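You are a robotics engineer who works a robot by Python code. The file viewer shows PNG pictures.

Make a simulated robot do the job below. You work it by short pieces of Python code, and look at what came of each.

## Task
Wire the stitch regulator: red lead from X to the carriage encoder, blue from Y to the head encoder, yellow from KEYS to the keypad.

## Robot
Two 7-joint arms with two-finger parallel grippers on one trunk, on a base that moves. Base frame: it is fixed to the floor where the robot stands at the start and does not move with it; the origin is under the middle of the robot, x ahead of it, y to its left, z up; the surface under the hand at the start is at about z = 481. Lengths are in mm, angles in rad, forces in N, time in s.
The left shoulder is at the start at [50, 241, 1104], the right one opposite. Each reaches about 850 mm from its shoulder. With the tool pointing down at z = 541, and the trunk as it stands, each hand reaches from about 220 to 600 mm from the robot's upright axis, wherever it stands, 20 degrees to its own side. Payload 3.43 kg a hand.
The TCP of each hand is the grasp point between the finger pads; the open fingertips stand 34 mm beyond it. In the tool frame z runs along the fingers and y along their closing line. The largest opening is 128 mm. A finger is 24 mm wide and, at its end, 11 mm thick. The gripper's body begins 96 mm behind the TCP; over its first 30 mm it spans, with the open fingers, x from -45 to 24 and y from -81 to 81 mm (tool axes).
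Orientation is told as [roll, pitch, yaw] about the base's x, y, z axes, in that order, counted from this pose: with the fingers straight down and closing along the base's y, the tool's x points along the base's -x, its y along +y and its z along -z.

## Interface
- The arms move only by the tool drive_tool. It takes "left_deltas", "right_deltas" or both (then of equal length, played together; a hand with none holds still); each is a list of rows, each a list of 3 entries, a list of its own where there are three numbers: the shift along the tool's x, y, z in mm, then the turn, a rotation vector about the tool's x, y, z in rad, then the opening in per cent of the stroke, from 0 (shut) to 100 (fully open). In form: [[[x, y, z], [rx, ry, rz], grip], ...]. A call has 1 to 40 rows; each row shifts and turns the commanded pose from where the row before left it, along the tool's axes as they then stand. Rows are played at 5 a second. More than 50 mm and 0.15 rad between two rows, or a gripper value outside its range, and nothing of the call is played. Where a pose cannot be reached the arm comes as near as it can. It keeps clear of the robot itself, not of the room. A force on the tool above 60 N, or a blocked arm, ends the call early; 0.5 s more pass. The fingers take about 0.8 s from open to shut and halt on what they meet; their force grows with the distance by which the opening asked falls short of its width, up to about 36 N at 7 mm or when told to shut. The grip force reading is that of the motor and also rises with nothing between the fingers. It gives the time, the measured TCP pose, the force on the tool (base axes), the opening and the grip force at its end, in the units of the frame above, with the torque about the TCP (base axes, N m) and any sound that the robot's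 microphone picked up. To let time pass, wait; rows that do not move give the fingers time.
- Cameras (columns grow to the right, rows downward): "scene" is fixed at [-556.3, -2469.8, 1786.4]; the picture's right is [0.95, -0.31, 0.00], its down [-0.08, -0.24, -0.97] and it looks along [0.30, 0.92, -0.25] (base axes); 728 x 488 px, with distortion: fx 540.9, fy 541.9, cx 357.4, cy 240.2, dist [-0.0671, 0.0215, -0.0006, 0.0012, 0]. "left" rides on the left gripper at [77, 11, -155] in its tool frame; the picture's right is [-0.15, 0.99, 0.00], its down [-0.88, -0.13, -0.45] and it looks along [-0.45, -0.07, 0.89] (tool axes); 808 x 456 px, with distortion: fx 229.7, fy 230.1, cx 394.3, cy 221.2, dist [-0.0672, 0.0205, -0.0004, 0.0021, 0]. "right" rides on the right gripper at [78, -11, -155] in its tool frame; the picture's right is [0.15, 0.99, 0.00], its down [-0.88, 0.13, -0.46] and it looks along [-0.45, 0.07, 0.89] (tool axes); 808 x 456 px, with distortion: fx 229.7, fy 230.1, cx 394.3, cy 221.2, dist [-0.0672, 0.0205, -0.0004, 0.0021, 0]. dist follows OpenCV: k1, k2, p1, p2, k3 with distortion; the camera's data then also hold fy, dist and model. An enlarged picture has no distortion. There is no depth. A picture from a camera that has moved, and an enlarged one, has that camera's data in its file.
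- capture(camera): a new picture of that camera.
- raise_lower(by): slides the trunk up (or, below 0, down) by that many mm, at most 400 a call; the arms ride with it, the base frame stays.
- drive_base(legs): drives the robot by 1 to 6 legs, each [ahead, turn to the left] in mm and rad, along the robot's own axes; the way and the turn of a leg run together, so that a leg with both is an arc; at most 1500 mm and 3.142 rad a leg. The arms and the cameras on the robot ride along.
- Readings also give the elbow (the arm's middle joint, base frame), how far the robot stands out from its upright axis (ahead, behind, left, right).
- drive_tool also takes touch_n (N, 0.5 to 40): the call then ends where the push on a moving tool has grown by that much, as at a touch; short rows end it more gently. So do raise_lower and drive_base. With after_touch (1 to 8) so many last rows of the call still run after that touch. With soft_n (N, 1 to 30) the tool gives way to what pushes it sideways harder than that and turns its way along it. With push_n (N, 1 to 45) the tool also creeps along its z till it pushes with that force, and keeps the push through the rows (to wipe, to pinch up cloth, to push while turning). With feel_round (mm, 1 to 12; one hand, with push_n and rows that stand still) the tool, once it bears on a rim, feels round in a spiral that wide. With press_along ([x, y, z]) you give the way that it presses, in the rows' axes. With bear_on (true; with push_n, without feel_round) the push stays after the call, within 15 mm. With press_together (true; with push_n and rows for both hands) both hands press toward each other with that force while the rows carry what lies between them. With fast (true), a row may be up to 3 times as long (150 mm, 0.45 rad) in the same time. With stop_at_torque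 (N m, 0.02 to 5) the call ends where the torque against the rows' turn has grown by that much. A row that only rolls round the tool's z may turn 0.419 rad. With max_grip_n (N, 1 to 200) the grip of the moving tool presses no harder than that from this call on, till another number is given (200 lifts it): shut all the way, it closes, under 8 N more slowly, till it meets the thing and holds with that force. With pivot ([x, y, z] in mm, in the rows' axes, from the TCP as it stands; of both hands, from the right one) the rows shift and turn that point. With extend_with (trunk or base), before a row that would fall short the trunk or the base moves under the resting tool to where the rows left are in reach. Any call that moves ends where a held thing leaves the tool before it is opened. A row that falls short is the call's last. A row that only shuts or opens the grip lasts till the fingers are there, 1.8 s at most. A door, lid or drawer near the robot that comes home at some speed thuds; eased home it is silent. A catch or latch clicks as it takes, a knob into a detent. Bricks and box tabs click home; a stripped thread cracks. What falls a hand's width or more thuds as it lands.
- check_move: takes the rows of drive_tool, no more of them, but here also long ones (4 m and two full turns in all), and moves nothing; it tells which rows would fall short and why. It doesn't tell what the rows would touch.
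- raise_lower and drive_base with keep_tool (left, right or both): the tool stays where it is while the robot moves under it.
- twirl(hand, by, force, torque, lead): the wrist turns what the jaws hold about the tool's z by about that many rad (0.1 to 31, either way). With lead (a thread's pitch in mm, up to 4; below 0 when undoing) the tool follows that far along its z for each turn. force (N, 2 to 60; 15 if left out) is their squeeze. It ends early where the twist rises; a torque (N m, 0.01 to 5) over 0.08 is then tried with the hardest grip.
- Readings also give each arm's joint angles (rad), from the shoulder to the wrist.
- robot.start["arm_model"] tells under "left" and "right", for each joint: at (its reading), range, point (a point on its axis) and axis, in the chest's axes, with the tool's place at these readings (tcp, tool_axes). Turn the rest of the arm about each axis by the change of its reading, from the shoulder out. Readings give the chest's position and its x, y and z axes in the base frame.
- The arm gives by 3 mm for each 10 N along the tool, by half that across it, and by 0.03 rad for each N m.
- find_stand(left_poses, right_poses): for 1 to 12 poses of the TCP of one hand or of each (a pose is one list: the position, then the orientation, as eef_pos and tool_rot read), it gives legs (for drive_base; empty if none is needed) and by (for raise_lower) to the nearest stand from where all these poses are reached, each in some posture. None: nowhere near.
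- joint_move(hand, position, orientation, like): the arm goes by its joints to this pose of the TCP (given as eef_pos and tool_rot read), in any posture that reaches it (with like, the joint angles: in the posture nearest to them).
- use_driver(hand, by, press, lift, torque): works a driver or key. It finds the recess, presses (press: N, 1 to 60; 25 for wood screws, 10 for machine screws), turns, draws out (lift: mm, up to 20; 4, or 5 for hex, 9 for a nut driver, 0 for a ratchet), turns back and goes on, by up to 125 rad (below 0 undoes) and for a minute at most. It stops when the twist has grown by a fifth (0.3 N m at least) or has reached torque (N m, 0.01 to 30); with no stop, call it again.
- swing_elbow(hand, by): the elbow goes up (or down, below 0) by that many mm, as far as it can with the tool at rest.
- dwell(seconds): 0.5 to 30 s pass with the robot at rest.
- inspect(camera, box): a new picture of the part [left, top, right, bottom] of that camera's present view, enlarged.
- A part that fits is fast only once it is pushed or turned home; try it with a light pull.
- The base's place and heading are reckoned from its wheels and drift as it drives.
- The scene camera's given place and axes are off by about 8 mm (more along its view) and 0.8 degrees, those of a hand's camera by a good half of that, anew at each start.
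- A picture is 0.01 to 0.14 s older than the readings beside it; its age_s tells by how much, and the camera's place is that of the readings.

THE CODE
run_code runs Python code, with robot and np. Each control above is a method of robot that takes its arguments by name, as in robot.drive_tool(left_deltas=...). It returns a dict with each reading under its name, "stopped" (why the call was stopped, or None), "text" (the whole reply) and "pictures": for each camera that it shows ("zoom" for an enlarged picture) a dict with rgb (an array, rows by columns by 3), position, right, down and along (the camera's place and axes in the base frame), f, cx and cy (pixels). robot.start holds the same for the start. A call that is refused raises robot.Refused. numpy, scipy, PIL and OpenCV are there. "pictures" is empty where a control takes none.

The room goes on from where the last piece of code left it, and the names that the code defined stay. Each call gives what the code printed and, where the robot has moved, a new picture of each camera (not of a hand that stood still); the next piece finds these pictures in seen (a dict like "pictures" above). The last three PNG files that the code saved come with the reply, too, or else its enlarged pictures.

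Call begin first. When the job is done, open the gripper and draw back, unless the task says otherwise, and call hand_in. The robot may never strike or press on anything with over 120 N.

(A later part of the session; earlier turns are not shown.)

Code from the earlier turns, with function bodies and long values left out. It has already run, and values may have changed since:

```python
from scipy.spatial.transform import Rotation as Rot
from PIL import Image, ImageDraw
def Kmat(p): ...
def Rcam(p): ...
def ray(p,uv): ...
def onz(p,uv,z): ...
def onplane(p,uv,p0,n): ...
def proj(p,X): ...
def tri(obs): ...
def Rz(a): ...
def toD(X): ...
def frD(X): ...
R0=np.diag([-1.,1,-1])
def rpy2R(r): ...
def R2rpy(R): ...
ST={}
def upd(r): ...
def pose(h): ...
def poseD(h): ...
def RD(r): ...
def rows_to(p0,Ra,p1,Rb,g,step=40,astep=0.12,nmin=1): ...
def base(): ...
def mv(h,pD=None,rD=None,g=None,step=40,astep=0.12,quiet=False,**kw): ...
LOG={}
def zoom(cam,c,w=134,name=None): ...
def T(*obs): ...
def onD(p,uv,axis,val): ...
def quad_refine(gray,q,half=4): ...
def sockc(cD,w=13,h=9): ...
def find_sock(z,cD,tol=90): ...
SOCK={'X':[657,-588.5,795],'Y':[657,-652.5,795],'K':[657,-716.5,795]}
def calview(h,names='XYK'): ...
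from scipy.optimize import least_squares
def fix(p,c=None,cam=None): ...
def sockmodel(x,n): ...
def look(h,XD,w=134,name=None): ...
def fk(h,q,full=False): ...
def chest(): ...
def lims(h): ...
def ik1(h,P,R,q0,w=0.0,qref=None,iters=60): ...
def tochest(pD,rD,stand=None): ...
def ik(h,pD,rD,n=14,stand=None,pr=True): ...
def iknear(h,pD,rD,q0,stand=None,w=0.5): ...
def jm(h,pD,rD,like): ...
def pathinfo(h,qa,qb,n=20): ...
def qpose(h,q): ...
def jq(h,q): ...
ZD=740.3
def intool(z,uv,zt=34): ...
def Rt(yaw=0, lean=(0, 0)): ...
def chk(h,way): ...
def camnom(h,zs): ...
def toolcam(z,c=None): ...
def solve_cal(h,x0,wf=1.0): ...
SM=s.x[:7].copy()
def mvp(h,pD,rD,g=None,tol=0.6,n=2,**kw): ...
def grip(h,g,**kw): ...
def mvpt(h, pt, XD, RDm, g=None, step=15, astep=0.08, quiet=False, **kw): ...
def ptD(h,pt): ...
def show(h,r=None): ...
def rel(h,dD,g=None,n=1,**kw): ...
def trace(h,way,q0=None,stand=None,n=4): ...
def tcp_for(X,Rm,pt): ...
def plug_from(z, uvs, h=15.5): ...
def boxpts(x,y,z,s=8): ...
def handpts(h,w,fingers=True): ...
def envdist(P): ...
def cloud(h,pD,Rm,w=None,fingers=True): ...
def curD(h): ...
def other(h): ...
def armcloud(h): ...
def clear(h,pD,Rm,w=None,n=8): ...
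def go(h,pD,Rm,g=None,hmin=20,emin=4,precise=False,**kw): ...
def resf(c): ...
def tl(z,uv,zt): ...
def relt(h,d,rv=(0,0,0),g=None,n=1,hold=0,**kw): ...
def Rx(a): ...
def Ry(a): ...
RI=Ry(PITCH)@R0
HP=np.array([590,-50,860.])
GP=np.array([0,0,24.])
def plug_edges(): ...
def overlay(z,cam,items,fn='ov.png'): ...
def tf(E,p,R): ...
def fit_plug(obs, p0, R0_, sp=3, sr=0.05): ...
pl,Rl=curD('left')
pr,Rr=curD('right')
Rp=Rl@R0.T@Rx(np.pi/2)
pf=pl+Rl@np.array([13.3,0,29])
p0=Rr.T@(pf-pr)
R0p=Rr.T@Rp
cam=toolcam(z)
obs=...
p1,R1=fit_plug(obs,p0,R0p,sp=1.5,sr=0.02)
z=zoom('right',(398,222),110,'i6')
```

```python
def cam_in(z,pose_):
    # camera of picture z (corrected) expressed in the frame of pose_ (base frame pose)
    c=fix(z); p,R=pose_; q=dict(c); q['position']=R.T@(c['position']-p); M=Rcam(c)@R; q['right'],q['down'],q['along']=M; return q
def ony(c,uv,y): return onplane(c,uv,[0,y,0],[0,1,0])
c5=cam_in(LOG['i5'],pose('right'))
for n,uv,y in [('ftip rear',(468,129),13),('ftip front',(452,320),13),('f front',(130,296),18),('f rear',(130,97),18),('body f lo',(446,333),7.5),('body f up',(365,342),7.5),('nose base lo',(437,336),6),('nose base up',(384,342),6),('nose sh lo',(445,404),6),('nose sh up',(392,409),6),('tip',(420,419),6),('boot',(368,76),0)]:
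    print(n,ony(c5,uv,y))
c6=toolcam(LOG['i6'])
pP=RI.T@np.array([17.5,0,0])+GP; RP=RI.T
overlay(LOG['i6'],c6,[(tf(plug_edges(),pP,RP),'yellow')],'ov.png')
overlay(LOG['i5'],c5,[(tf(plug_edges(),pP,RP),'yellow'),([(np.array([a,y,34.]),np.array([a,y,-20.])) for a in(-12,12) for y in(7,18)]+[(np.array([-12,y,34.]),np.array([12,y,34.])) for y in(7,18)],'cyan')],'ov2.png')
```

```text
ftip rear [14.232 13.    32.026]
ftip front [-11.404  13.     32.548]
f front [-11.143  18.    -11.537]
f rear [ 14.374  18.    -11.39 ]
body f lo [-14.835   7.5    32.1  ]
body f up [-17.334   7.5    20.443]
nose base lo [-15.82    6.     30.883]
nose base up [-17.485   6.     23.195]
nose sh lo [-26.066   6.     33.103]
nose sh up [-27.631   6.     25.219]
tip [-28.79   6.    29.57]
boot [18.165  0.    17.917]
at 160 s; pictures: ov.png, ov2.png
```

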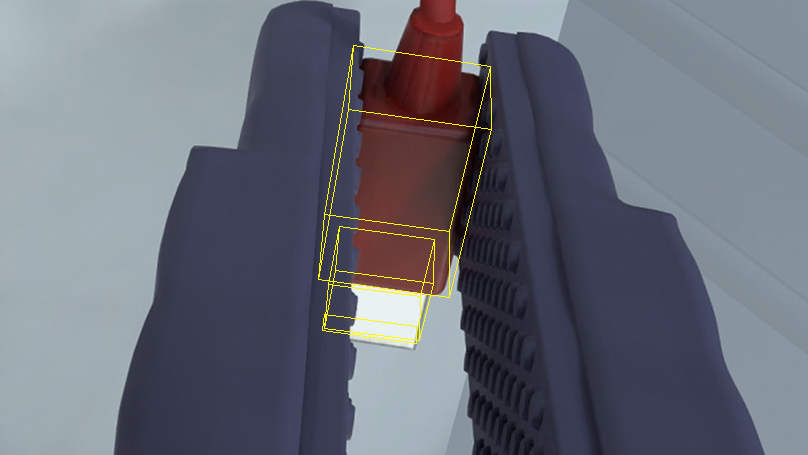

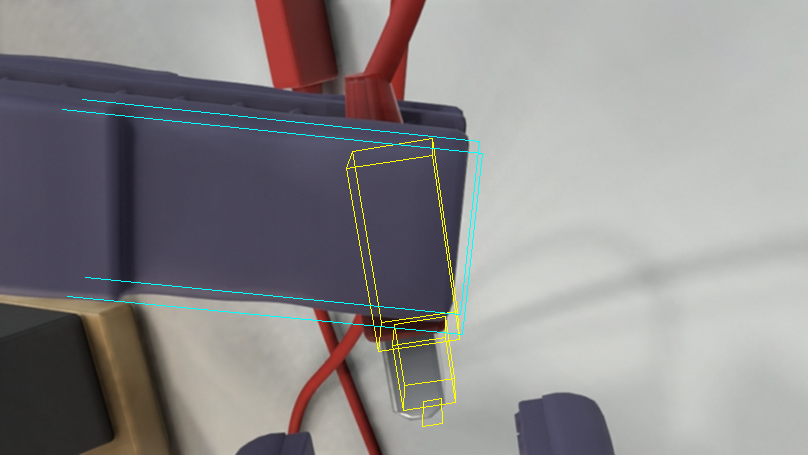

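```python
PF=np.array([-17.9,-0.3,28.6])
SX=SM[:3].copy(); BY=SM[3]; print(SX,BY)
r=go('left',[560,200,980],Rt(0,(-0.3,0)),quiet=True)
RIN=Rz(BY)@Ry(-0.245)@R0
r=go('right',tcp_for([585,-250,850],RIN,PF),RIN,step=15,astep=0.07,quiet=True)
r=go('right',tcp_for([600,-450,820],RIN,PF),RIN,step=15)
```

```text
[ 659.029 -593.182  788.895] 0.006605799222349813
right D [ 576.1 -447.6  843.6] [-0.    -0.241  0.005] F [-0.  -0.1  0. ] w 13.8 gf 35.6 q [ 1.26  1.42 -1.34  1.9   1.39 -1.3   0.48] elb [ 243. -565. 1092.]
at 168 s; pictures: scene, right, left
```

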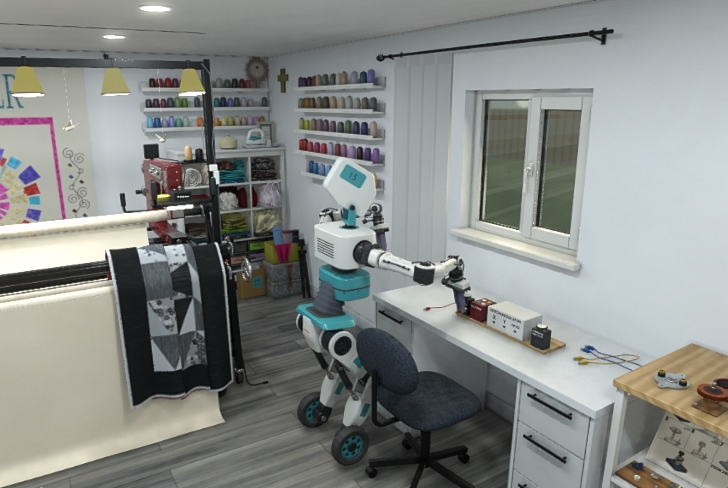

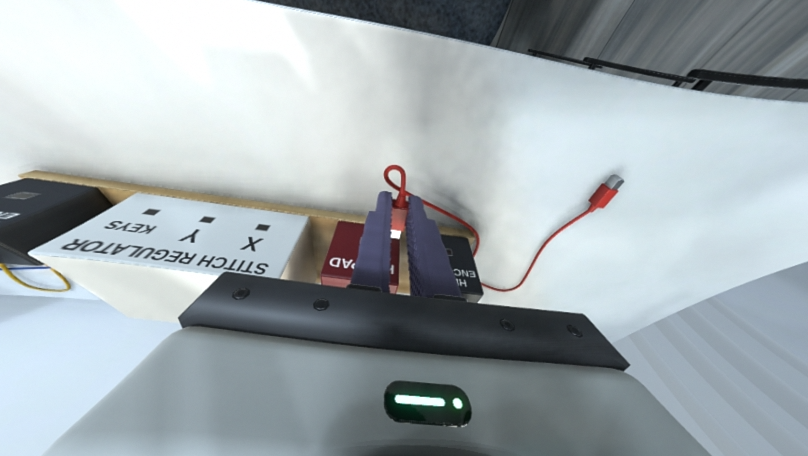

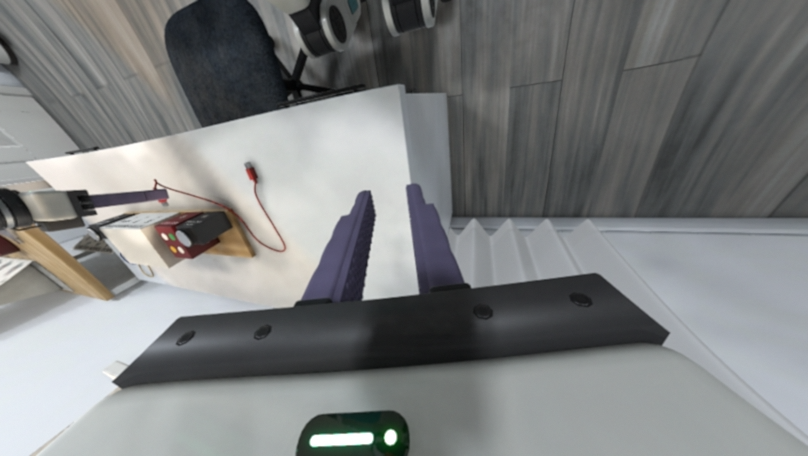

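```python
r=go('right',tcp_for([615,SX[1],800],RIN,PF),RIN,step=15,quiet=True)
r=go('right',tcp_for(SX-[24.5,0,0],RIN,PF),RIN,step=8,precise=True)
print(ptD('right',PF))
z=zoom('right',(396,245),110,'j1')
c=fix(z)
def sock_edges(cD,yaw=0,w=13,h=9):
    V=[frD(np.array(cD)+Rz(yaw)@np.array([0,a*w/2,b*h/2])) for a,b in[(1,1),(-1,1),(-1,-1),(1,-1)]]
    return [(V[i],V[(i+1)%4]) for i in range(4)]
pp,Rp_=pose('right')
overlay(z,c,[(sock_edges(SX,BY),'lime'),(tf(plug_edges(),pp+Rp_@PF,Rp_@(Ry(-0.245)@R0).T),'yellow')])
```

```text
right D [ 610.  -593.2  812.6] [-0.002 -0.249  0.006] F [-0.1  0.3  0.8] w 13.8 gf 36.2 q [ 1.17  1.37 -1.31  1.35  1.53 -1.17 -0.04] elb [ 254. -564. 1088.]
[ 634.361 -593.361  789.294]
at 172 s; pictures: scene, right, ov.png
```

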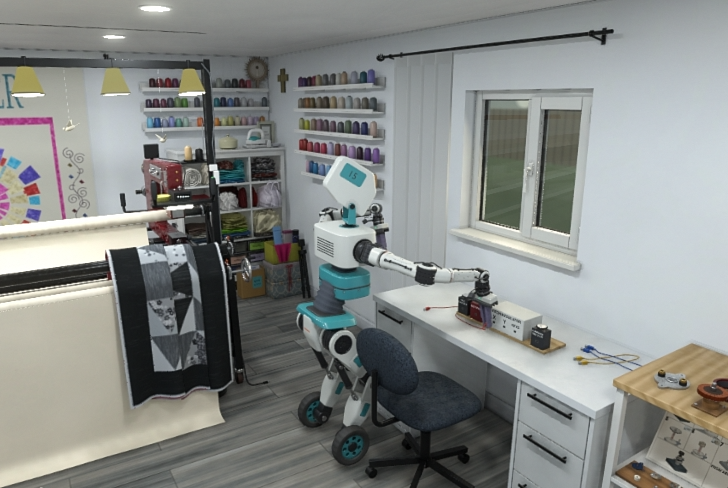

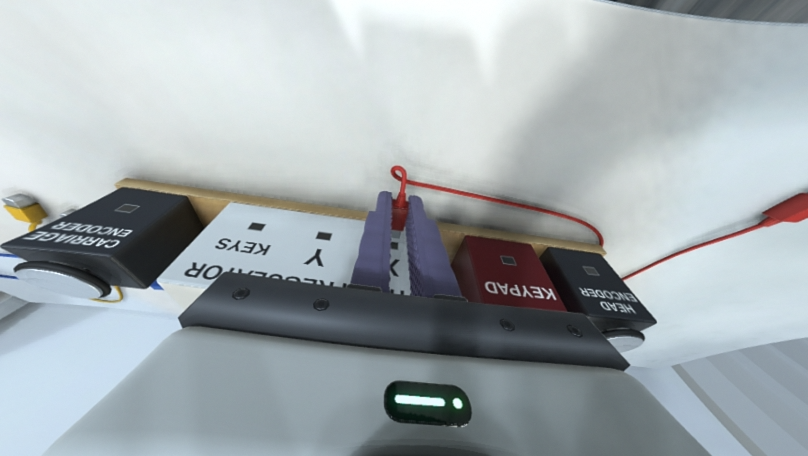

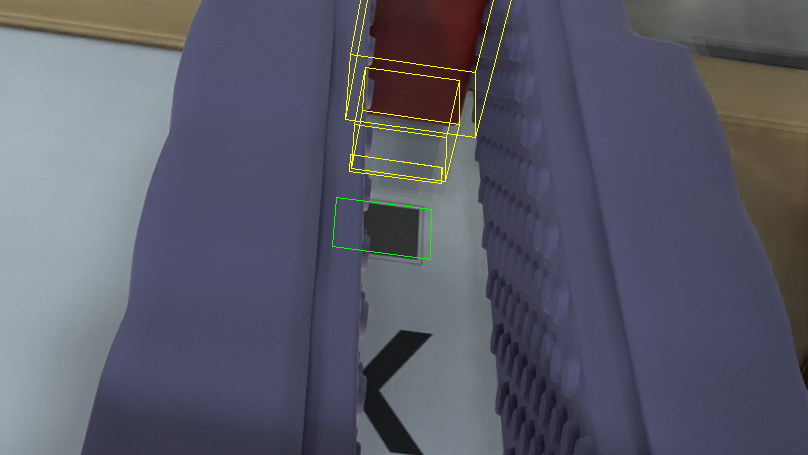

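```python
def crop(z,box,fn,sc=3,gam=1.0):
    a=z['rgb'][box[1]:box[3],box[0]:box[2]].astype(float); a=(a-a.min())/(a.max()-a.min()); a=(255*a**gam).astype(np.uint8)
    Image.fromarray(a).resize((a.shape[1]*sc,a.shape[0]*sc),Image.BICUBIC).save(fn)
crop(LOG['j1'],(300,90,520,290),'crop.png',3)
for k,n in enumerate('XYK'): SOCK[n]=list(SX+Rz(BY)@np.array([0,-65.05*k,0]))
def sock_obs(h,names):
    p=robot.capture(camera=h)['pictures'][h]; obs=[]
    for n in names:
        uv=proj(fix(p,cam=h),frD(SOCK[n]))[0]; z=zoom(h,uv,134); q=find_sock(fix(z),SOCK[n])
        if q is None: print('no',n); continue
        for m,u in zip(sockc(SOCK[n]),q): obs.append((toolcam(z),m,u))
    return obs
def locate(h,obs,name,sp=1.0,sr=0.003):
    p,R=pose(h); X0=frD(SOCK[name])
    def f(x,m): return R.T@(Rot.from_rotvec(x[3:]).as_matrix()@(m-X0)+X0+x[:3]-p)
    def res(x): return np.concatenate([(proj(c,f(x,m))[0]-u)/1.5 for c,m,u in obs]+[x[:3]/sp,x[3:]/sr])
    s=least_squares(res,np.zeros(6),x_scale=[1,1,1,.01,.01,.01])
    print('shift D',toD(s.x[:3]),'rot',toD(s.x[3:]),'rms',np.sqrt(np.mean(s.fun[:-6]**2))*1.5)
    return f(s.x,X0)
obs=sock_obs('right','YK'); cj=toolcam(LOG['j1']); sc_=sockc(SOCK['X'])
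obs+=[(cj,sc_[0],(418.5,258.5)),(cj,sc_[3],(419,209))]
St=locate('right',obs,'X'); RPl=(Ry(-0.245)@R0).T
print('socket in plug frame',RPl.T@(St-PF))
overlay(LOG['j1'],cj,[(tf(plug_edges(),PF,RPl),'yellow')])
```

```text
shift D [-0.413  0.021  0.919] rot [ 0.001 -0.     0.   ] rms 0.5004079903611489
socket in plug frame [24.258  0.061  0.423]
at 172 s; pictures: crop.png, ov.png
```

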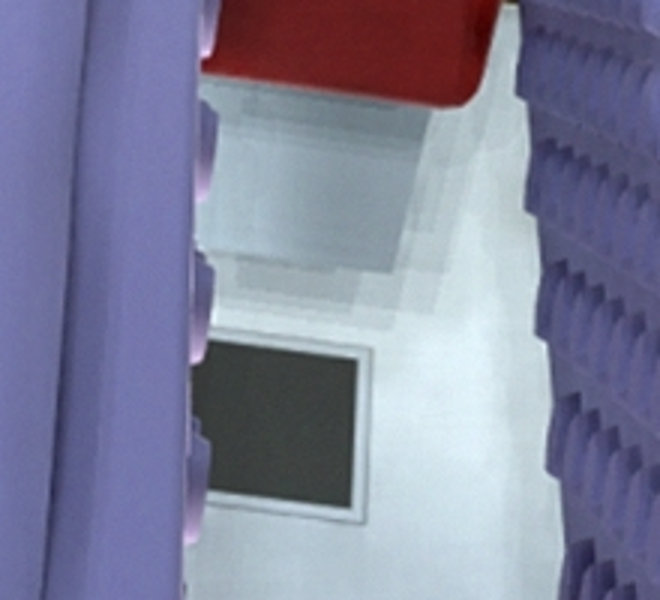

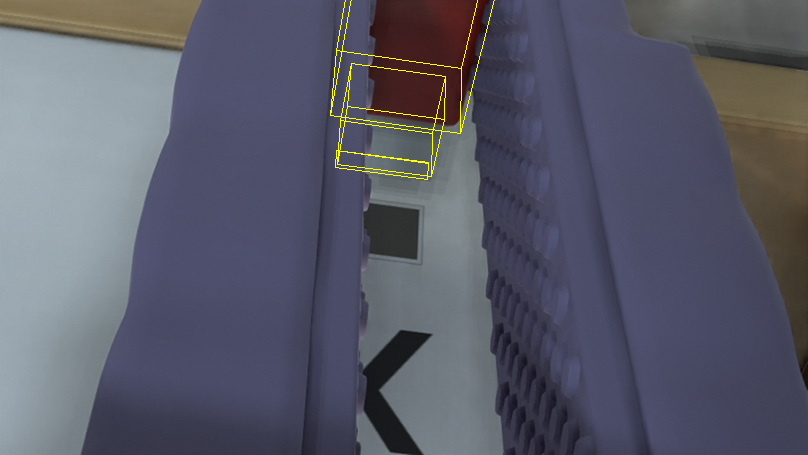

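```python
def relp(h,d,**kw):
    r=relt(h,RPl@np.array(d,float),**kw); print('   front',ptD(h,PF),'mean F',toD(r[h+'_mean force']) if h+'_mean force' in r else None); return r
r=relp('right',[8,0.05,0.3],n=4,hold=2)
r=relp('right',[10,0,0],n=14,touch_n=6)
z=zoom('right',(396,230),110,'j2')
```

```text
right D [ 619.2 -593.1  812.6] [-0.002 -0.249  0.006] F [ 0.2  0.8 -0.1] w 13.8 gf 35.8 q [ 1.18  1.34 -1.3   1.31  1.53 -1.18 -0.05] elb [ 267. -560. 1083.]
   front [ 643.553 -593.351  789.294] mean F [ 0.054 -0.272 -0.23 ]
right D [ 628.2 -593.2  812.9] [-0.003 -0.241  0.007] F [-2.7 -0.   1.1] w 13.8 gf 36.0 q [ 1.18  1.3  -1.3   1.26  1.52 -1.2  -0.07] elb [ 276. -557. 1082.]
   front [ 652.437 -593.418  789.4  ] mean F None
at 176 s; pictures: scene, right, 266_zoom.png
```

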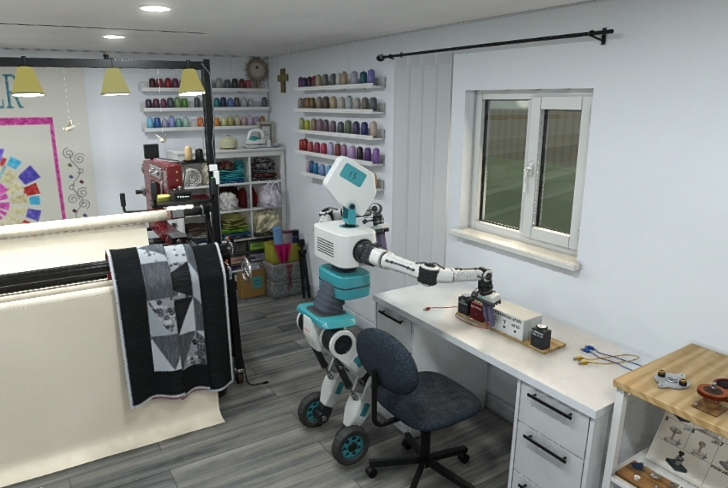

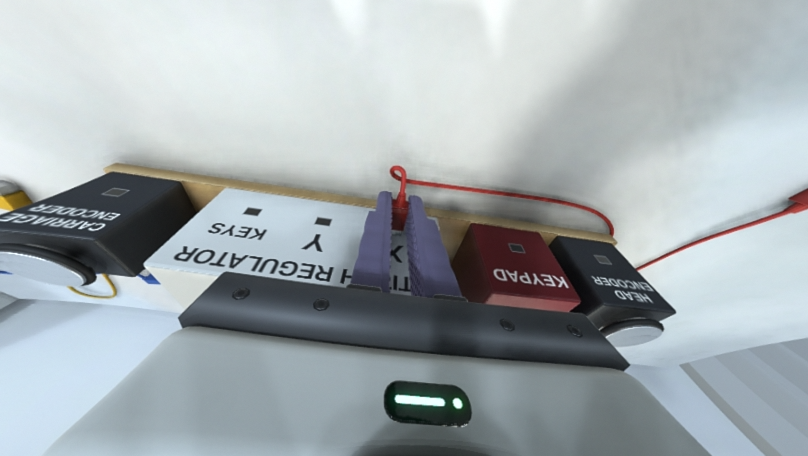

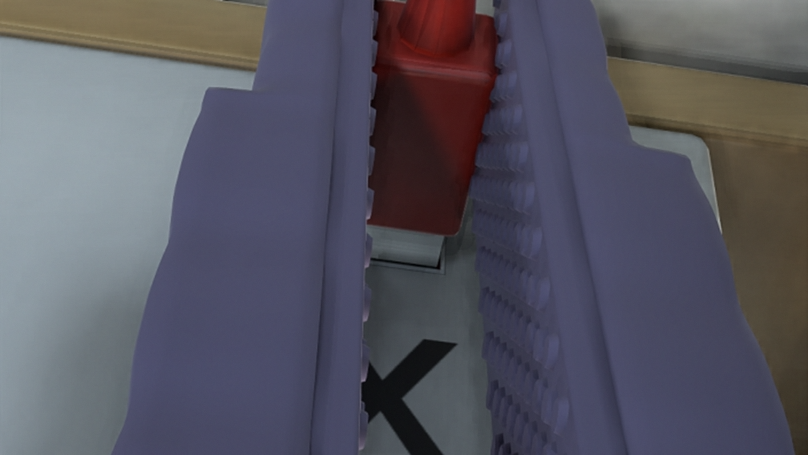

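```python
for i in range(4):
    r=relp('right',[2.2,0,0],n=3,hold=3,touch_n=12)
    if r['stopped'] or toD(ST['right_wrist_force'])[0]<-14: break
z=zoom('right',(396,230),110,'j3')
```

```text
right D [ 628.  -595.1  814.2] [-0.003 -0.241  0.007] F [-6.4  0.2  2.3] w 13.8 gf 35.7 q [ 1.19  1.3  -1.3   1.25  1.52 -1.21 -0.07] elb [ 276. -557. 1082.]
   front [ 652.254 -595.333  790.7  ] mean F [-5.86  0.02  2.58]
right D [ 629.6 -594.6  812.7] [-0.004 -0.237  0.006] F [-8.4  0.9  3.4] w 13.8 gf 36.0 q [ 1.19  1.29 -1.3   1.24  1.52 -1.21 -0.07] elb [ 281. -555. 1080.]
   front [ 653.74  -594.863  789.104] mean F [-8.99   0.454  2.52 ]
right D [ 630.8 -593.8  813. ] [-0.002 -0.233  0.005] F [-10.5   0.8   2.4] w 13.8 gf 35.7 q [ 1.19  1.28 -1.3   1.23  1.52 -1.22 -0.08] elb [ 283. -554. 1079.]
   front [ 654.79  -593.99   789.307] mean F [-10.7     1.276   3.09 ]
right D [ 635.3 -594.5  813.1] [-0.005 -0.236  0.006] F [-8.1 -0.3  1.3] w 13.8 gf 36.3 q [ 1.19  1.27 -1.3   1.22  1.51 -1.22 -0.08] elb [ 286. -554. 1078.]
   > heard: snap
   front [ 659.416 -594.809  789.48 ] mean F [-7.982 -0.404  2.61 ]
at 182 s; pictures: scene, right, 272_zoom.png
```

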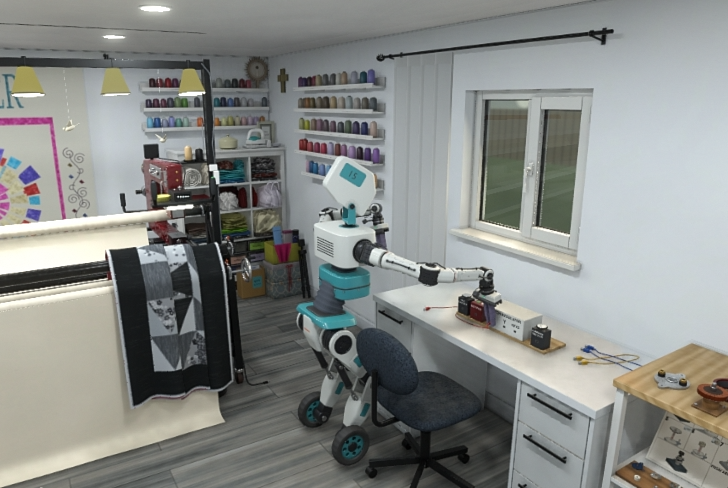

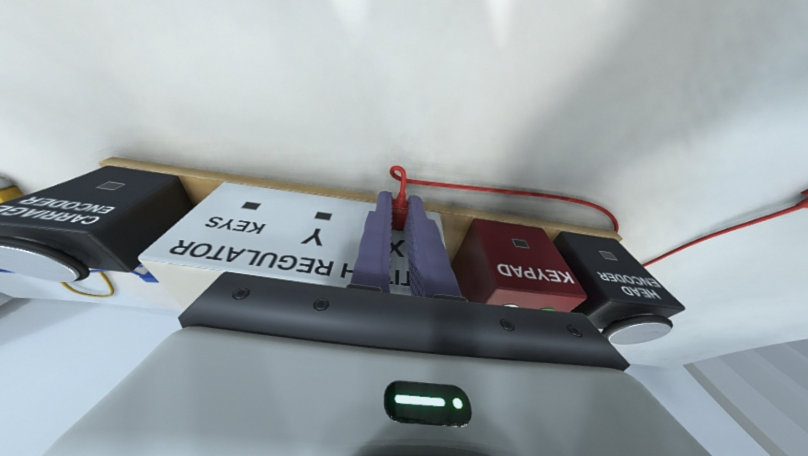

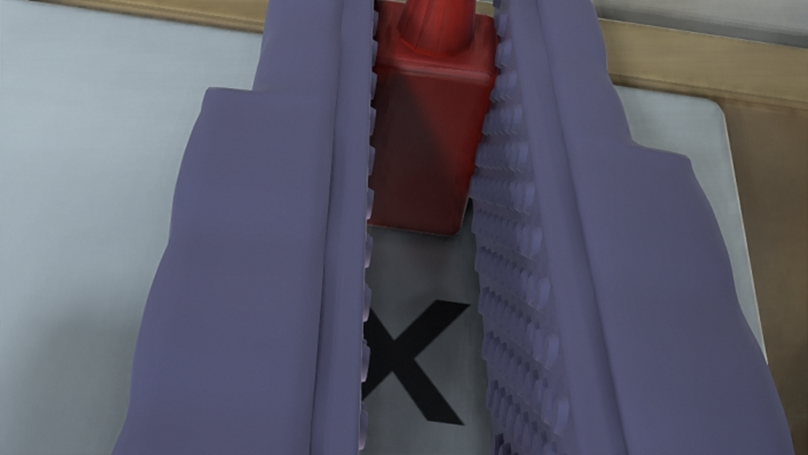

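```python
r=relp('right',[1.5,0,0],n=2,hold=3)
r=relp('right',[-4.5,0,0.3],n=4,hold=3)
for i in range(4):
    r=relp('right',[-1.0,0,0],n=1,hold=3)
    if toD(r['right_mean force'])[0]>2.5: break
z=zoom('right',(396,230),110,'j4')
```

```text
right D [ 635.4 -594.5  813.2] [-0.003 -0.236  0.006] F [-10.6   1.    2.7] w 13.8 gf 36.4 q [ 1.2   1.27 -1.29  1.21  1.51 -1.22 -0.08] elb [ 284. -550. 1078.]
   front [ 659.513 -594.777  789.579] mean F [-11.398   0.97    3.09 ]
right D [ 635.2 -594.5  812.8] [-0.003 -0.244  0.008] F [-2.2 -1.7  1.1] w 13.8 gf 36.1 q [ 1.19  1.28 -1.29  1.23  1.51 -1.21 -0.07] elb [ 284. -556. 1080.]
   front [ 659.508 -594.678  789.373] mean F [-2.283 -0.848  1.1  ]
right D [ 635.1 -594.5  812.7] [-0.004 -0.249  0.004] F [ 1.8 -2.   2.7] w 13.8 gf 36.1 q [ 1.18  1.28 -1.29  1.24  1.51 -1.2  -0.07] elb [ 280. -552. 1080.]
   front [ 659.527 -594.778  789.395] mean F [ 1.178 -2.285  1.59 ]
right D [ 635.1 -594.3  812.7] [-0.003 -0.251  0.005] F [ 3.3 -3.1  0. ] w 13.8 gf 36.4 q [ 1.18  1.29 -1.29  1.24  1.51 -1.2  -0.07] elb [ 281. -556. 1079.]
   front [ 659.502 -594.603  789.443] mean F [ 3.842 -3.126 -0.22 ]
at 186 s; pictures: scene, 278_zoom.png
```

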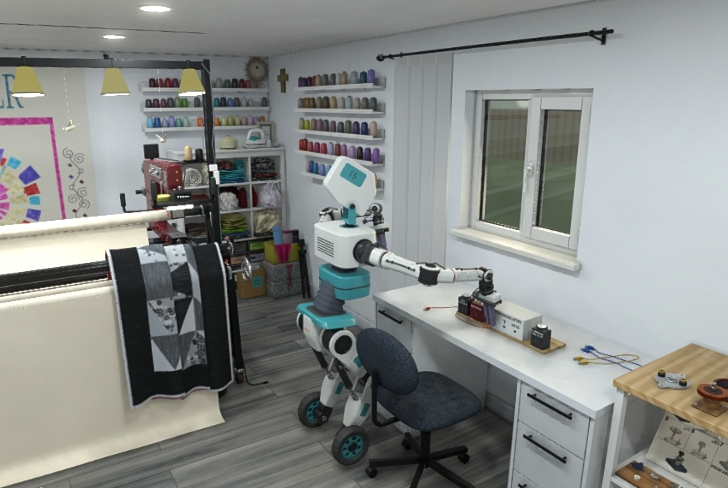

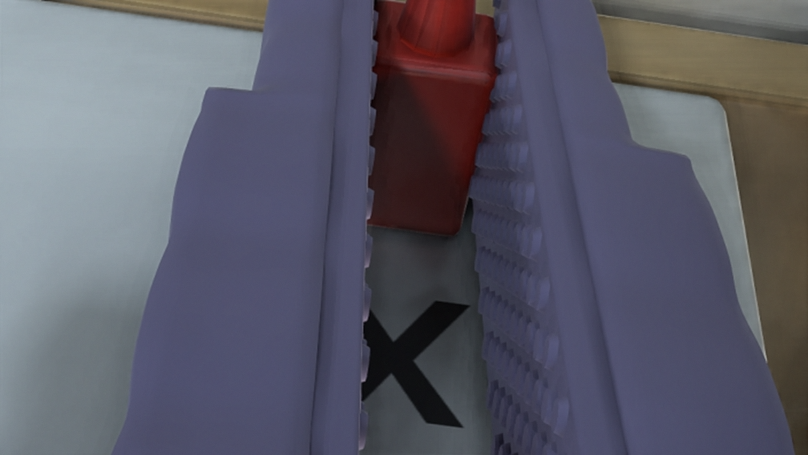

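```python
r=relp('right',[1.8,0,0],n=1,hold=2)
r=grip('right',22)
r=relt('right',[0,0,-60],n=4)
r=go('right',[560,-420,900],Rt(0),g=60,quiet=True)
r=go('right',[590,-270,880],Rt(0))
upd(robot.dwell(seconds=0.5))
z=zoom('scene',(462,312),110,'k0')
```

```text
right D [ 635.1 -594.6  812.8] [-0.001 -0.247  0.007] F [ 0.9 -0.4  0.6] w 13.8 gf 36.2 q [ 1.19  1.28 -1.29  1.23  1.52 -1.21 -0.08] elb [ 283. -552. 1080.]
   front [ 659.456 -594.716  789.445] mean F [-0.209 -1.134  0.46 ]
right D [ 635.2 -592.4  812.9] [-0.001 -0.247  0.007] F [-0.4 -0.2 -0.6] w 29.0 gf 0.1 q [ 1.19  1.28 -1.29  1.23  1.52 -1.21 -0.07] elb [ 283. -552. 1080.]
right D [ 620.4 -594.1  871. ] [-0.003 -0.248  0.007] F [-0.1 -0.1 -0.2] w 29.0 gf 0.0 q [ 1.26  1.35 -1.21  1.33  1.5  -1.37 -0.05] elb [ 264. -561. 1087.]
right D [ 588.9 -269.   880.6] [0.    0.002 0.   ] F [ 0.1 -0.2  0.2] w 76.2 gf 0.2 q [ 1.38  0.88 -1.28  1.81  1.48 -1.74  0.9 ] elb [ 390. -489. 1068.]
at 192 s; pictures: scene, right, 286_zoom.png
```

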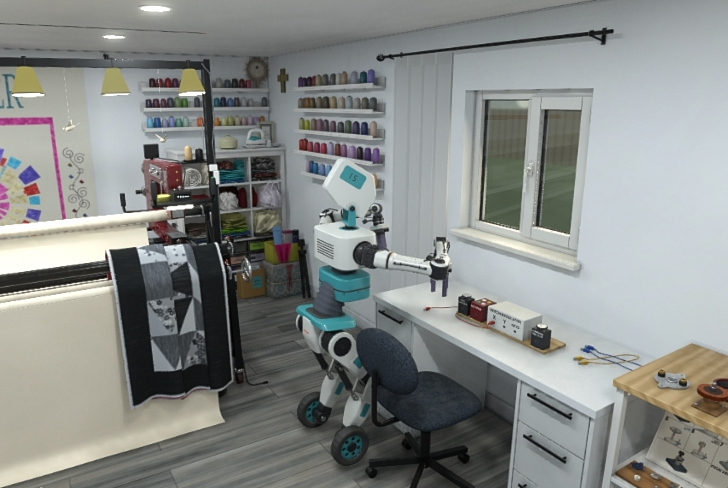

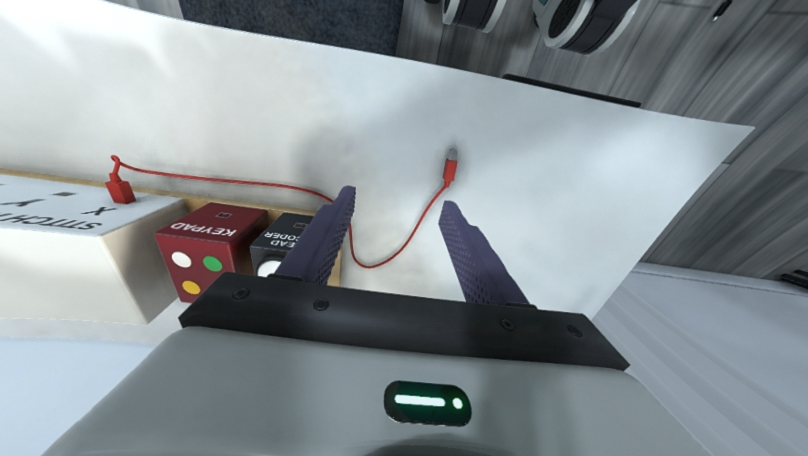

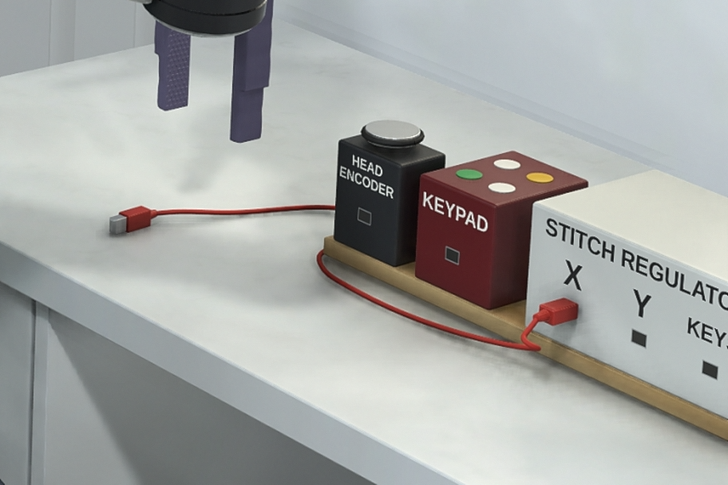

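```python
trace('right',[([589,-269,880],Rt(0)),([580,-230,850],Rt(1.57)),([575,-205,800],Rt(3.1)),([560,-250,880],Rt(2.6)),([550,-400,880],Rt(1.2)),([545,-560,860],Rt(0)),([545,-740,777],Rt(-1.5))])
r=go('right',[580,-230,860],Rt(1.57),quiet=True)
r=go('right',[575,-205,815],Rt(3.1),g=24,precise=True)
z=look('right',[572,-205,756],110,'k1')
```

```text
right [ 589. -269.  880.] [0. 0. 0.] q [ 1.64  0.9  -1.62  1.81  1.62 -1.56  0.91] err 0.0 elb [ 389. -493. 1117.]
right [ 580. -230.  850.] [0.   0.   1.57] q [ 1.59  0.82 -1.65  1.85  1.57 -1.51 -0.55] err 0.0 elb [ 407. -475. 1106.]
right [ 575. -205.  800.] [0.  0.  3.1] q [ 1.46  0.75 -1.65  1.83  1.45 -1.45 -2.01] err 0.0 elb [ 420. -459. 1076.]
right [ 560. -250.  880.] [0.  0.  2.6] q [ 1.67  0.91 -1.65  1.94  1.63 -1.55 -1.58] err 0.0 elb [ 386. -495. 1122.]
right [ 550. -400.  880.] [0.  0.  1.2] q [ 1.58  1.27 -1.53  1.87  1.58 -1.61 -0.6 ] err 0.0 elb [ 291. -552. 1104.]
right [ 545. -560.  860.] [0. 0. 0.] q [ 1.36  1.42 -1.34  1.52  1.54 -1.58  0.09] err 0.0 elb [ 245. -566. 1093.]
right [ 545. -740.  777.] [ 0.   0.  -1.5] q [ 1.22  1.06 -1.15  0.35  1.41 -1.45  0.76] err 0.0 elb [ 339. -524. 1053.]
right D [ 576.6 -204.4  816.5] [ 0.002 -0.002  3.1  ] F [0.8 0.9 0.5] w 30.8 gf 0.1 q [ 1.33  0.74 -1.44  1.83  1.39 -1.59 -2.03] elb [ 419. -459. 1054.]
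at 201 s; pictures: scene, right, 295_zoom.png
```

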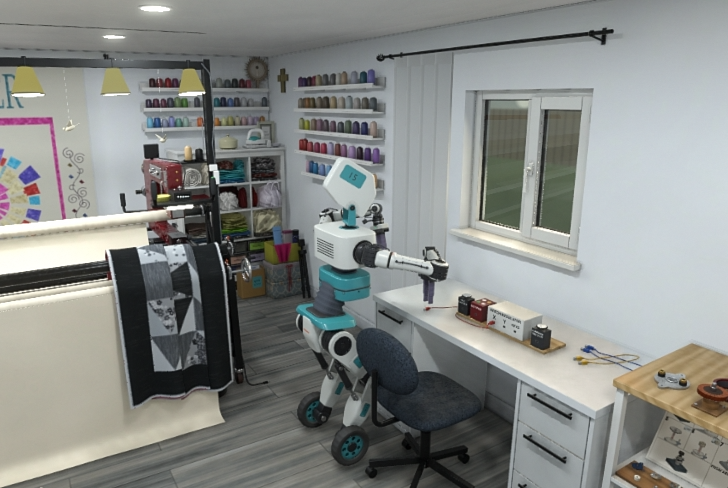

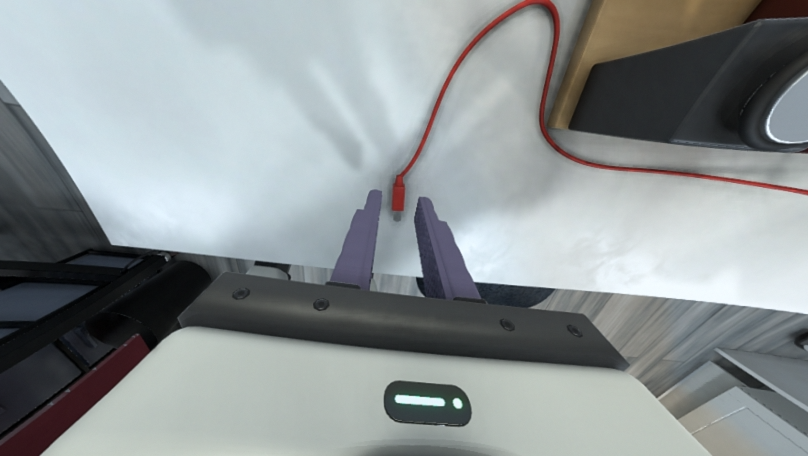

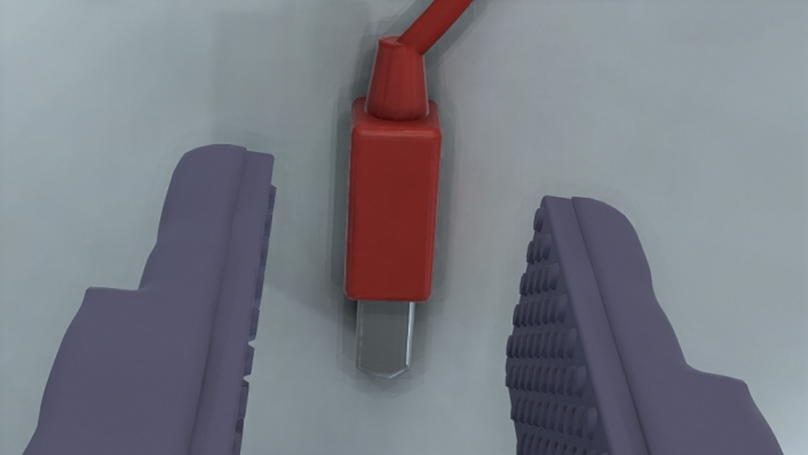

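```python
def plug_from(z,uvs,h=15.5):
    p,R=z['tool']; c_=toolcam(z); C=[]
    for uv in uvs:
        o,v=ray(c_,uv); o=p+R@o; v=R@v; C.append(toD(o+v*(ZD+h-o[2])/v[2]))
    C=np.array(C); c=C.mean(0); d=C[0]+C[1]-C[2]-C[3]
    print('centre',c,'dir',np.arctan2(d[1],d[0]),'len',np.linalg.norm(d)/2,'wid',np.linalg.norm(C[0]-C[1]),np.linalg.norm(C[2]-C[3]))
    return c,np.arctan2(d[1],d[0])
c,a=plug_from(LOG['k1'],[(345,299),(431,301),(442,130),(351,128)])
r=mv('right',[c[0],c[1],800],Rt(a),quiet=True)
r=mv('right',[c[0],c[1],ZD+34+3],Rt(a),step=4,touch_n=4)
r=grip('right',0,max_grip_n=25)
r=go('right',[575,-215,860],Rt(2.7),step=15,quiet=True)
r=go('right',[565,-300,910],Rt(1.5),step=15,astep=0.1,quiet=True)
r=go('right',[560,-420,910],Rt(0.2),step=15,astep=0.1)
```

```text
centre [ 572.368 -205.363  755.8  ] dir -3.06506824744418 len 25.09254258941 wid 12.084197047644063 12.167594045360598
right D [ 573.6 -205.3  777.7] [-0.002  0.001 -3.066] F [ 0.3 -0.8  0.8] w 30.8 gf 0.0 q [ 1.29  0.75 -1.51  1.83  1.34 -1.5  -2.14] elb [ 410. -462. 1038.]
right D [ 573.6 -205.3  777.7] [-0.003  0.001 -3.066] F [ 0.4 -0.9  0.3] w 11.7 gf 19.2 q [ 1.29  0.75 -1.51  1.83  1.34 -1.5  -2.14] elb [ 410. -462. 1038.]
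right D [ 559.4 -419.1  911.3] [ 0.006 -0.002  0.2  ] F [-1.1  0.2  0. ] w 11.7 gf 19.2 q [ 1.4   1.25 -1.24  1.8   1.56 -1.74  0.33] elb [ 295. -554. 1094.]
at 213 s; pictures: scene, right
```

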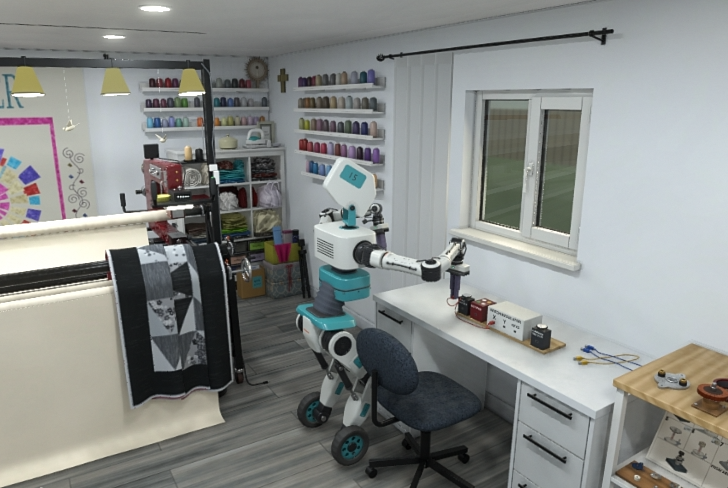

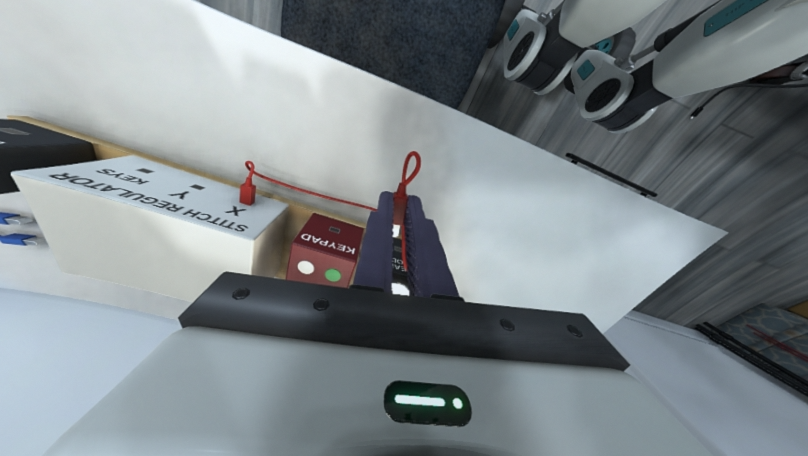

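```python
z=zoom('scene',(470,310),110)
r=go('right',[545,-520,880],Rt(-0.5),step=12,astep=0.08,touch_n=4)
z=zoom('scene',(470,310),110)
```

```text
right D [ 546.2 -519.8  879.9] [-0.006  0.002 -0.502] F [ 0.4 -0.  -0.2] w 11.7 gf 19.2 q [ 1.31  1.4  -1.24  1.64  1.53 -1.65  0.72] elb [ 249. -565. 1094.]
at 218 s; pictures: scene, right, 304_zoom.png, 306_zoom.png
```

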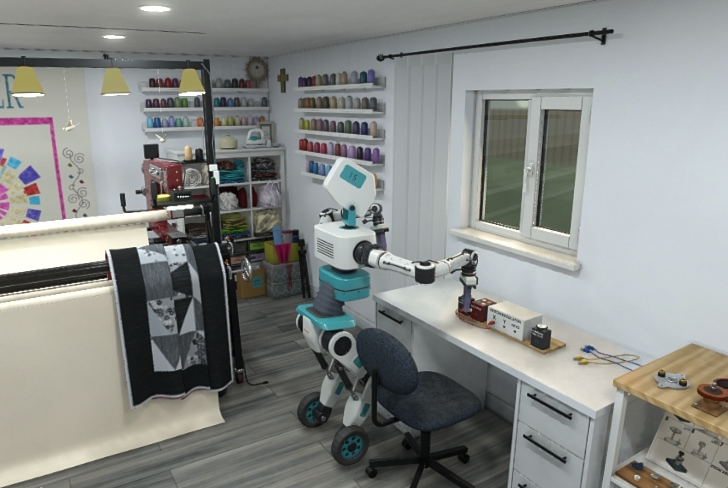

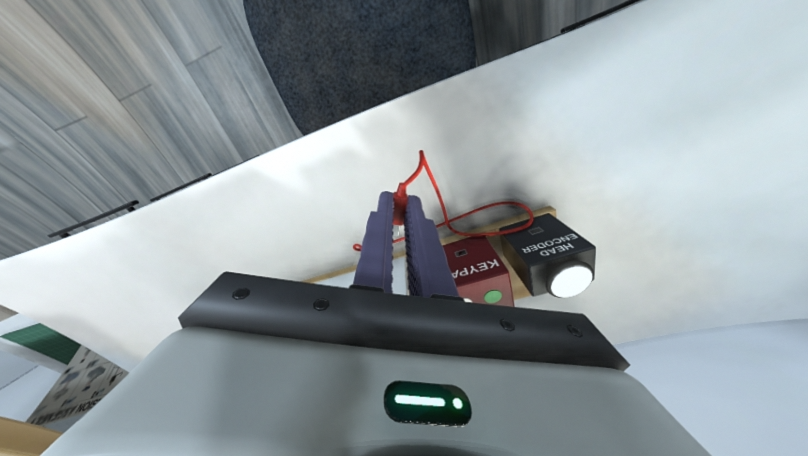

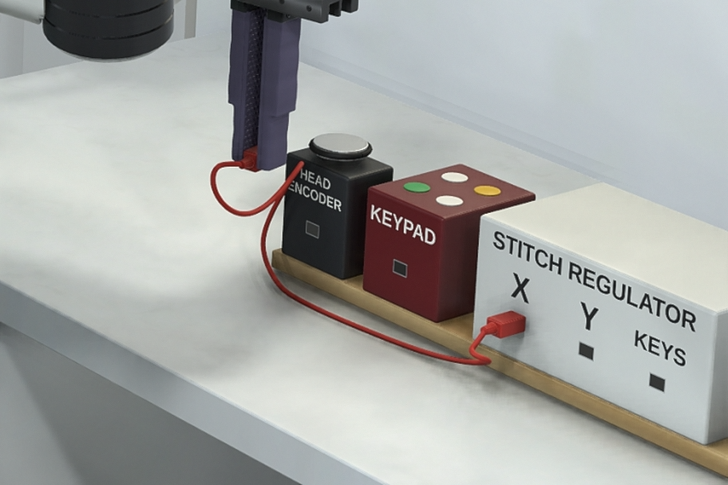

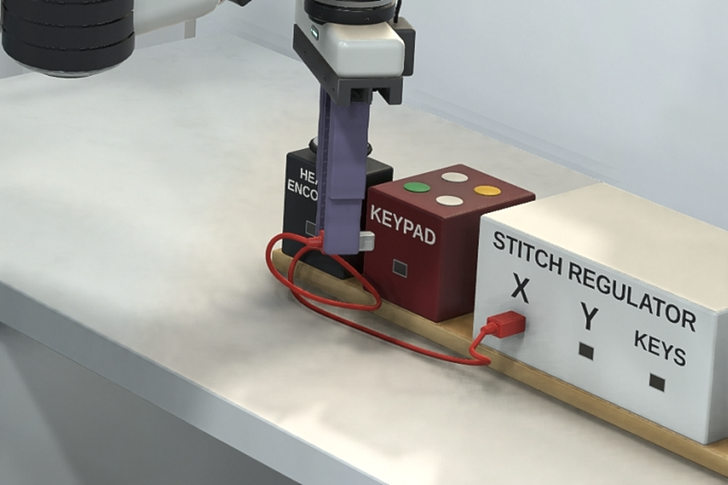

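```python
r=go('right',[545,-620,850],Rt(-1.0),step=12,astep=0.08,touch_n=4)
r=go('right',[550,-715,815],Rt(-1.4),step=12,astep=0.08,touch_n=4)
z=zoom('scene',(485,320),110)
```

```text
right D [ 544.1 -620.4  849.4] [ 0.006 -0.    -1.002] F [ 0.7  0.3 -0.3] w 11.7 gf 19.4 q [ 1.24  1.41 -1.24  1.31  1.52 -1.55  0.88] elb [ 246. -565. 1092.]
right D [ 551.  -715.3  815. ] [-0.006 -0.003 -1.394] F [ 0.1 -0.3 -0.5] w 11.7 gf 19.1 q [ 1.24  1.21 -1.22  0.71  1.46 -1.51  0.87] elb [ 302. -546. 1071.]
at 227 s; pictures: scene, right, 310_zoom.png
```

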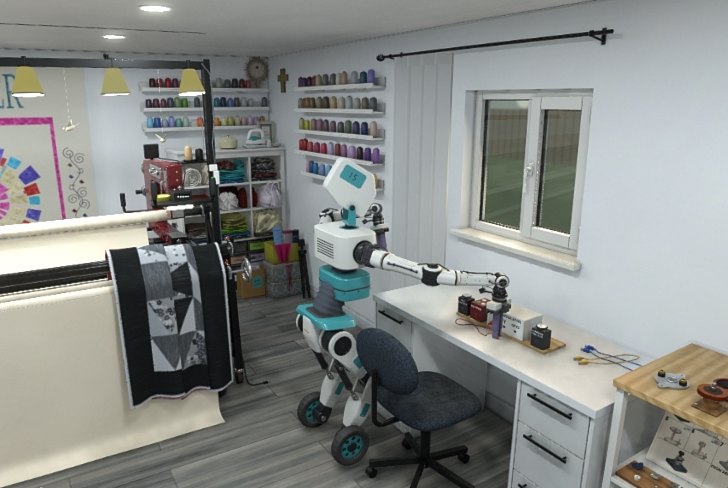

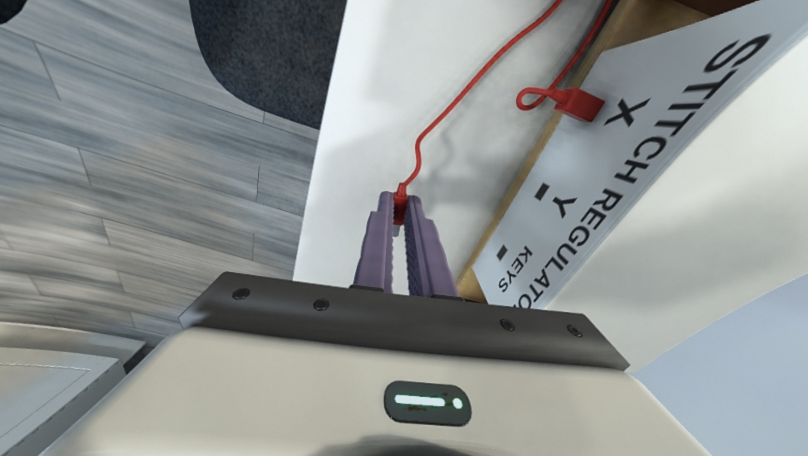

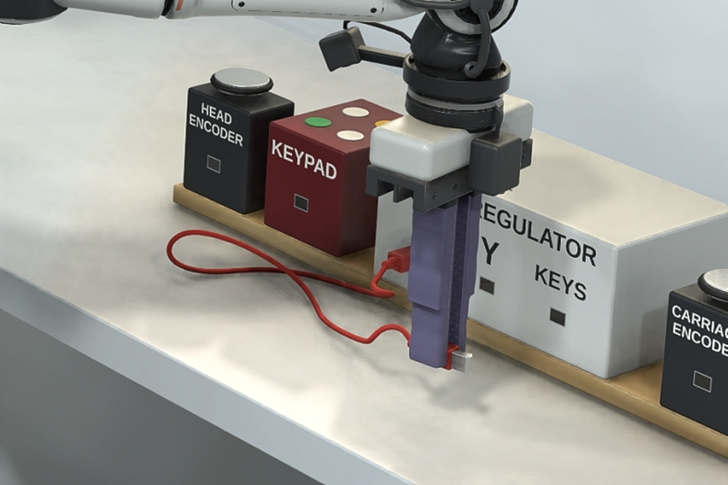

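```python
r=mv('right',[558,-712,790],Rt(-1.45),step=8,quiet=True)
r=mv('right',[558,-712,777.5],Rt(-1.45),step=2,touch_n=3)
r=grip('right',16)
z=zoom('right',(400,200),134)
r=grip('right',40)
r=mv('right',[550,-705,850],Rt(-1.45),step=12)
z=zoom('scene',(485,325),110)
```

```text
right D [ 558.5 -709.9  777.5] [ 0.     0.001 -1.447] F [-0.3 -1.1 -0.9] w 11.7 gf 19.2 q [ 1.17  1.14 -1.2   0.61  1.48 -1.44  0.89] elb [ 316. -536. 1056.]
right D [ 558.6 -709.7  777.5] [ 0.     0.001 -1.447] F [ 0.5 -0.3 -0.6] w 20.5 gf 0.0 q [ 1.17  1.14 -1.2   0.61  1.48 -1.44  0.89] elb [ 316. -536. 1056.]
right D [ 558.6 -709.7  777.5] [ 0.     0.001 -1.447] F [-0.9 -0.1 -0.6] w 51.6 gf 0.2 q [ 1.17  1.14 -1.2   0.61  1.48 -1.44  0.89] elb [ 316. -536. 1056.]
right D [ 550.5 -707.2  850.8] [ 0.    -0.001 -1.447] F [-0.1 -0.1 -0.4] w 51.6 gf 0.0 q [ 1.28  1.25 -1.16  0.8   1.42 -1.6   0.97] elb [ 291. -551. 1083.]
at 234 s; pictures: scene, right, 315_zoom.png, 318_zoom.png
```

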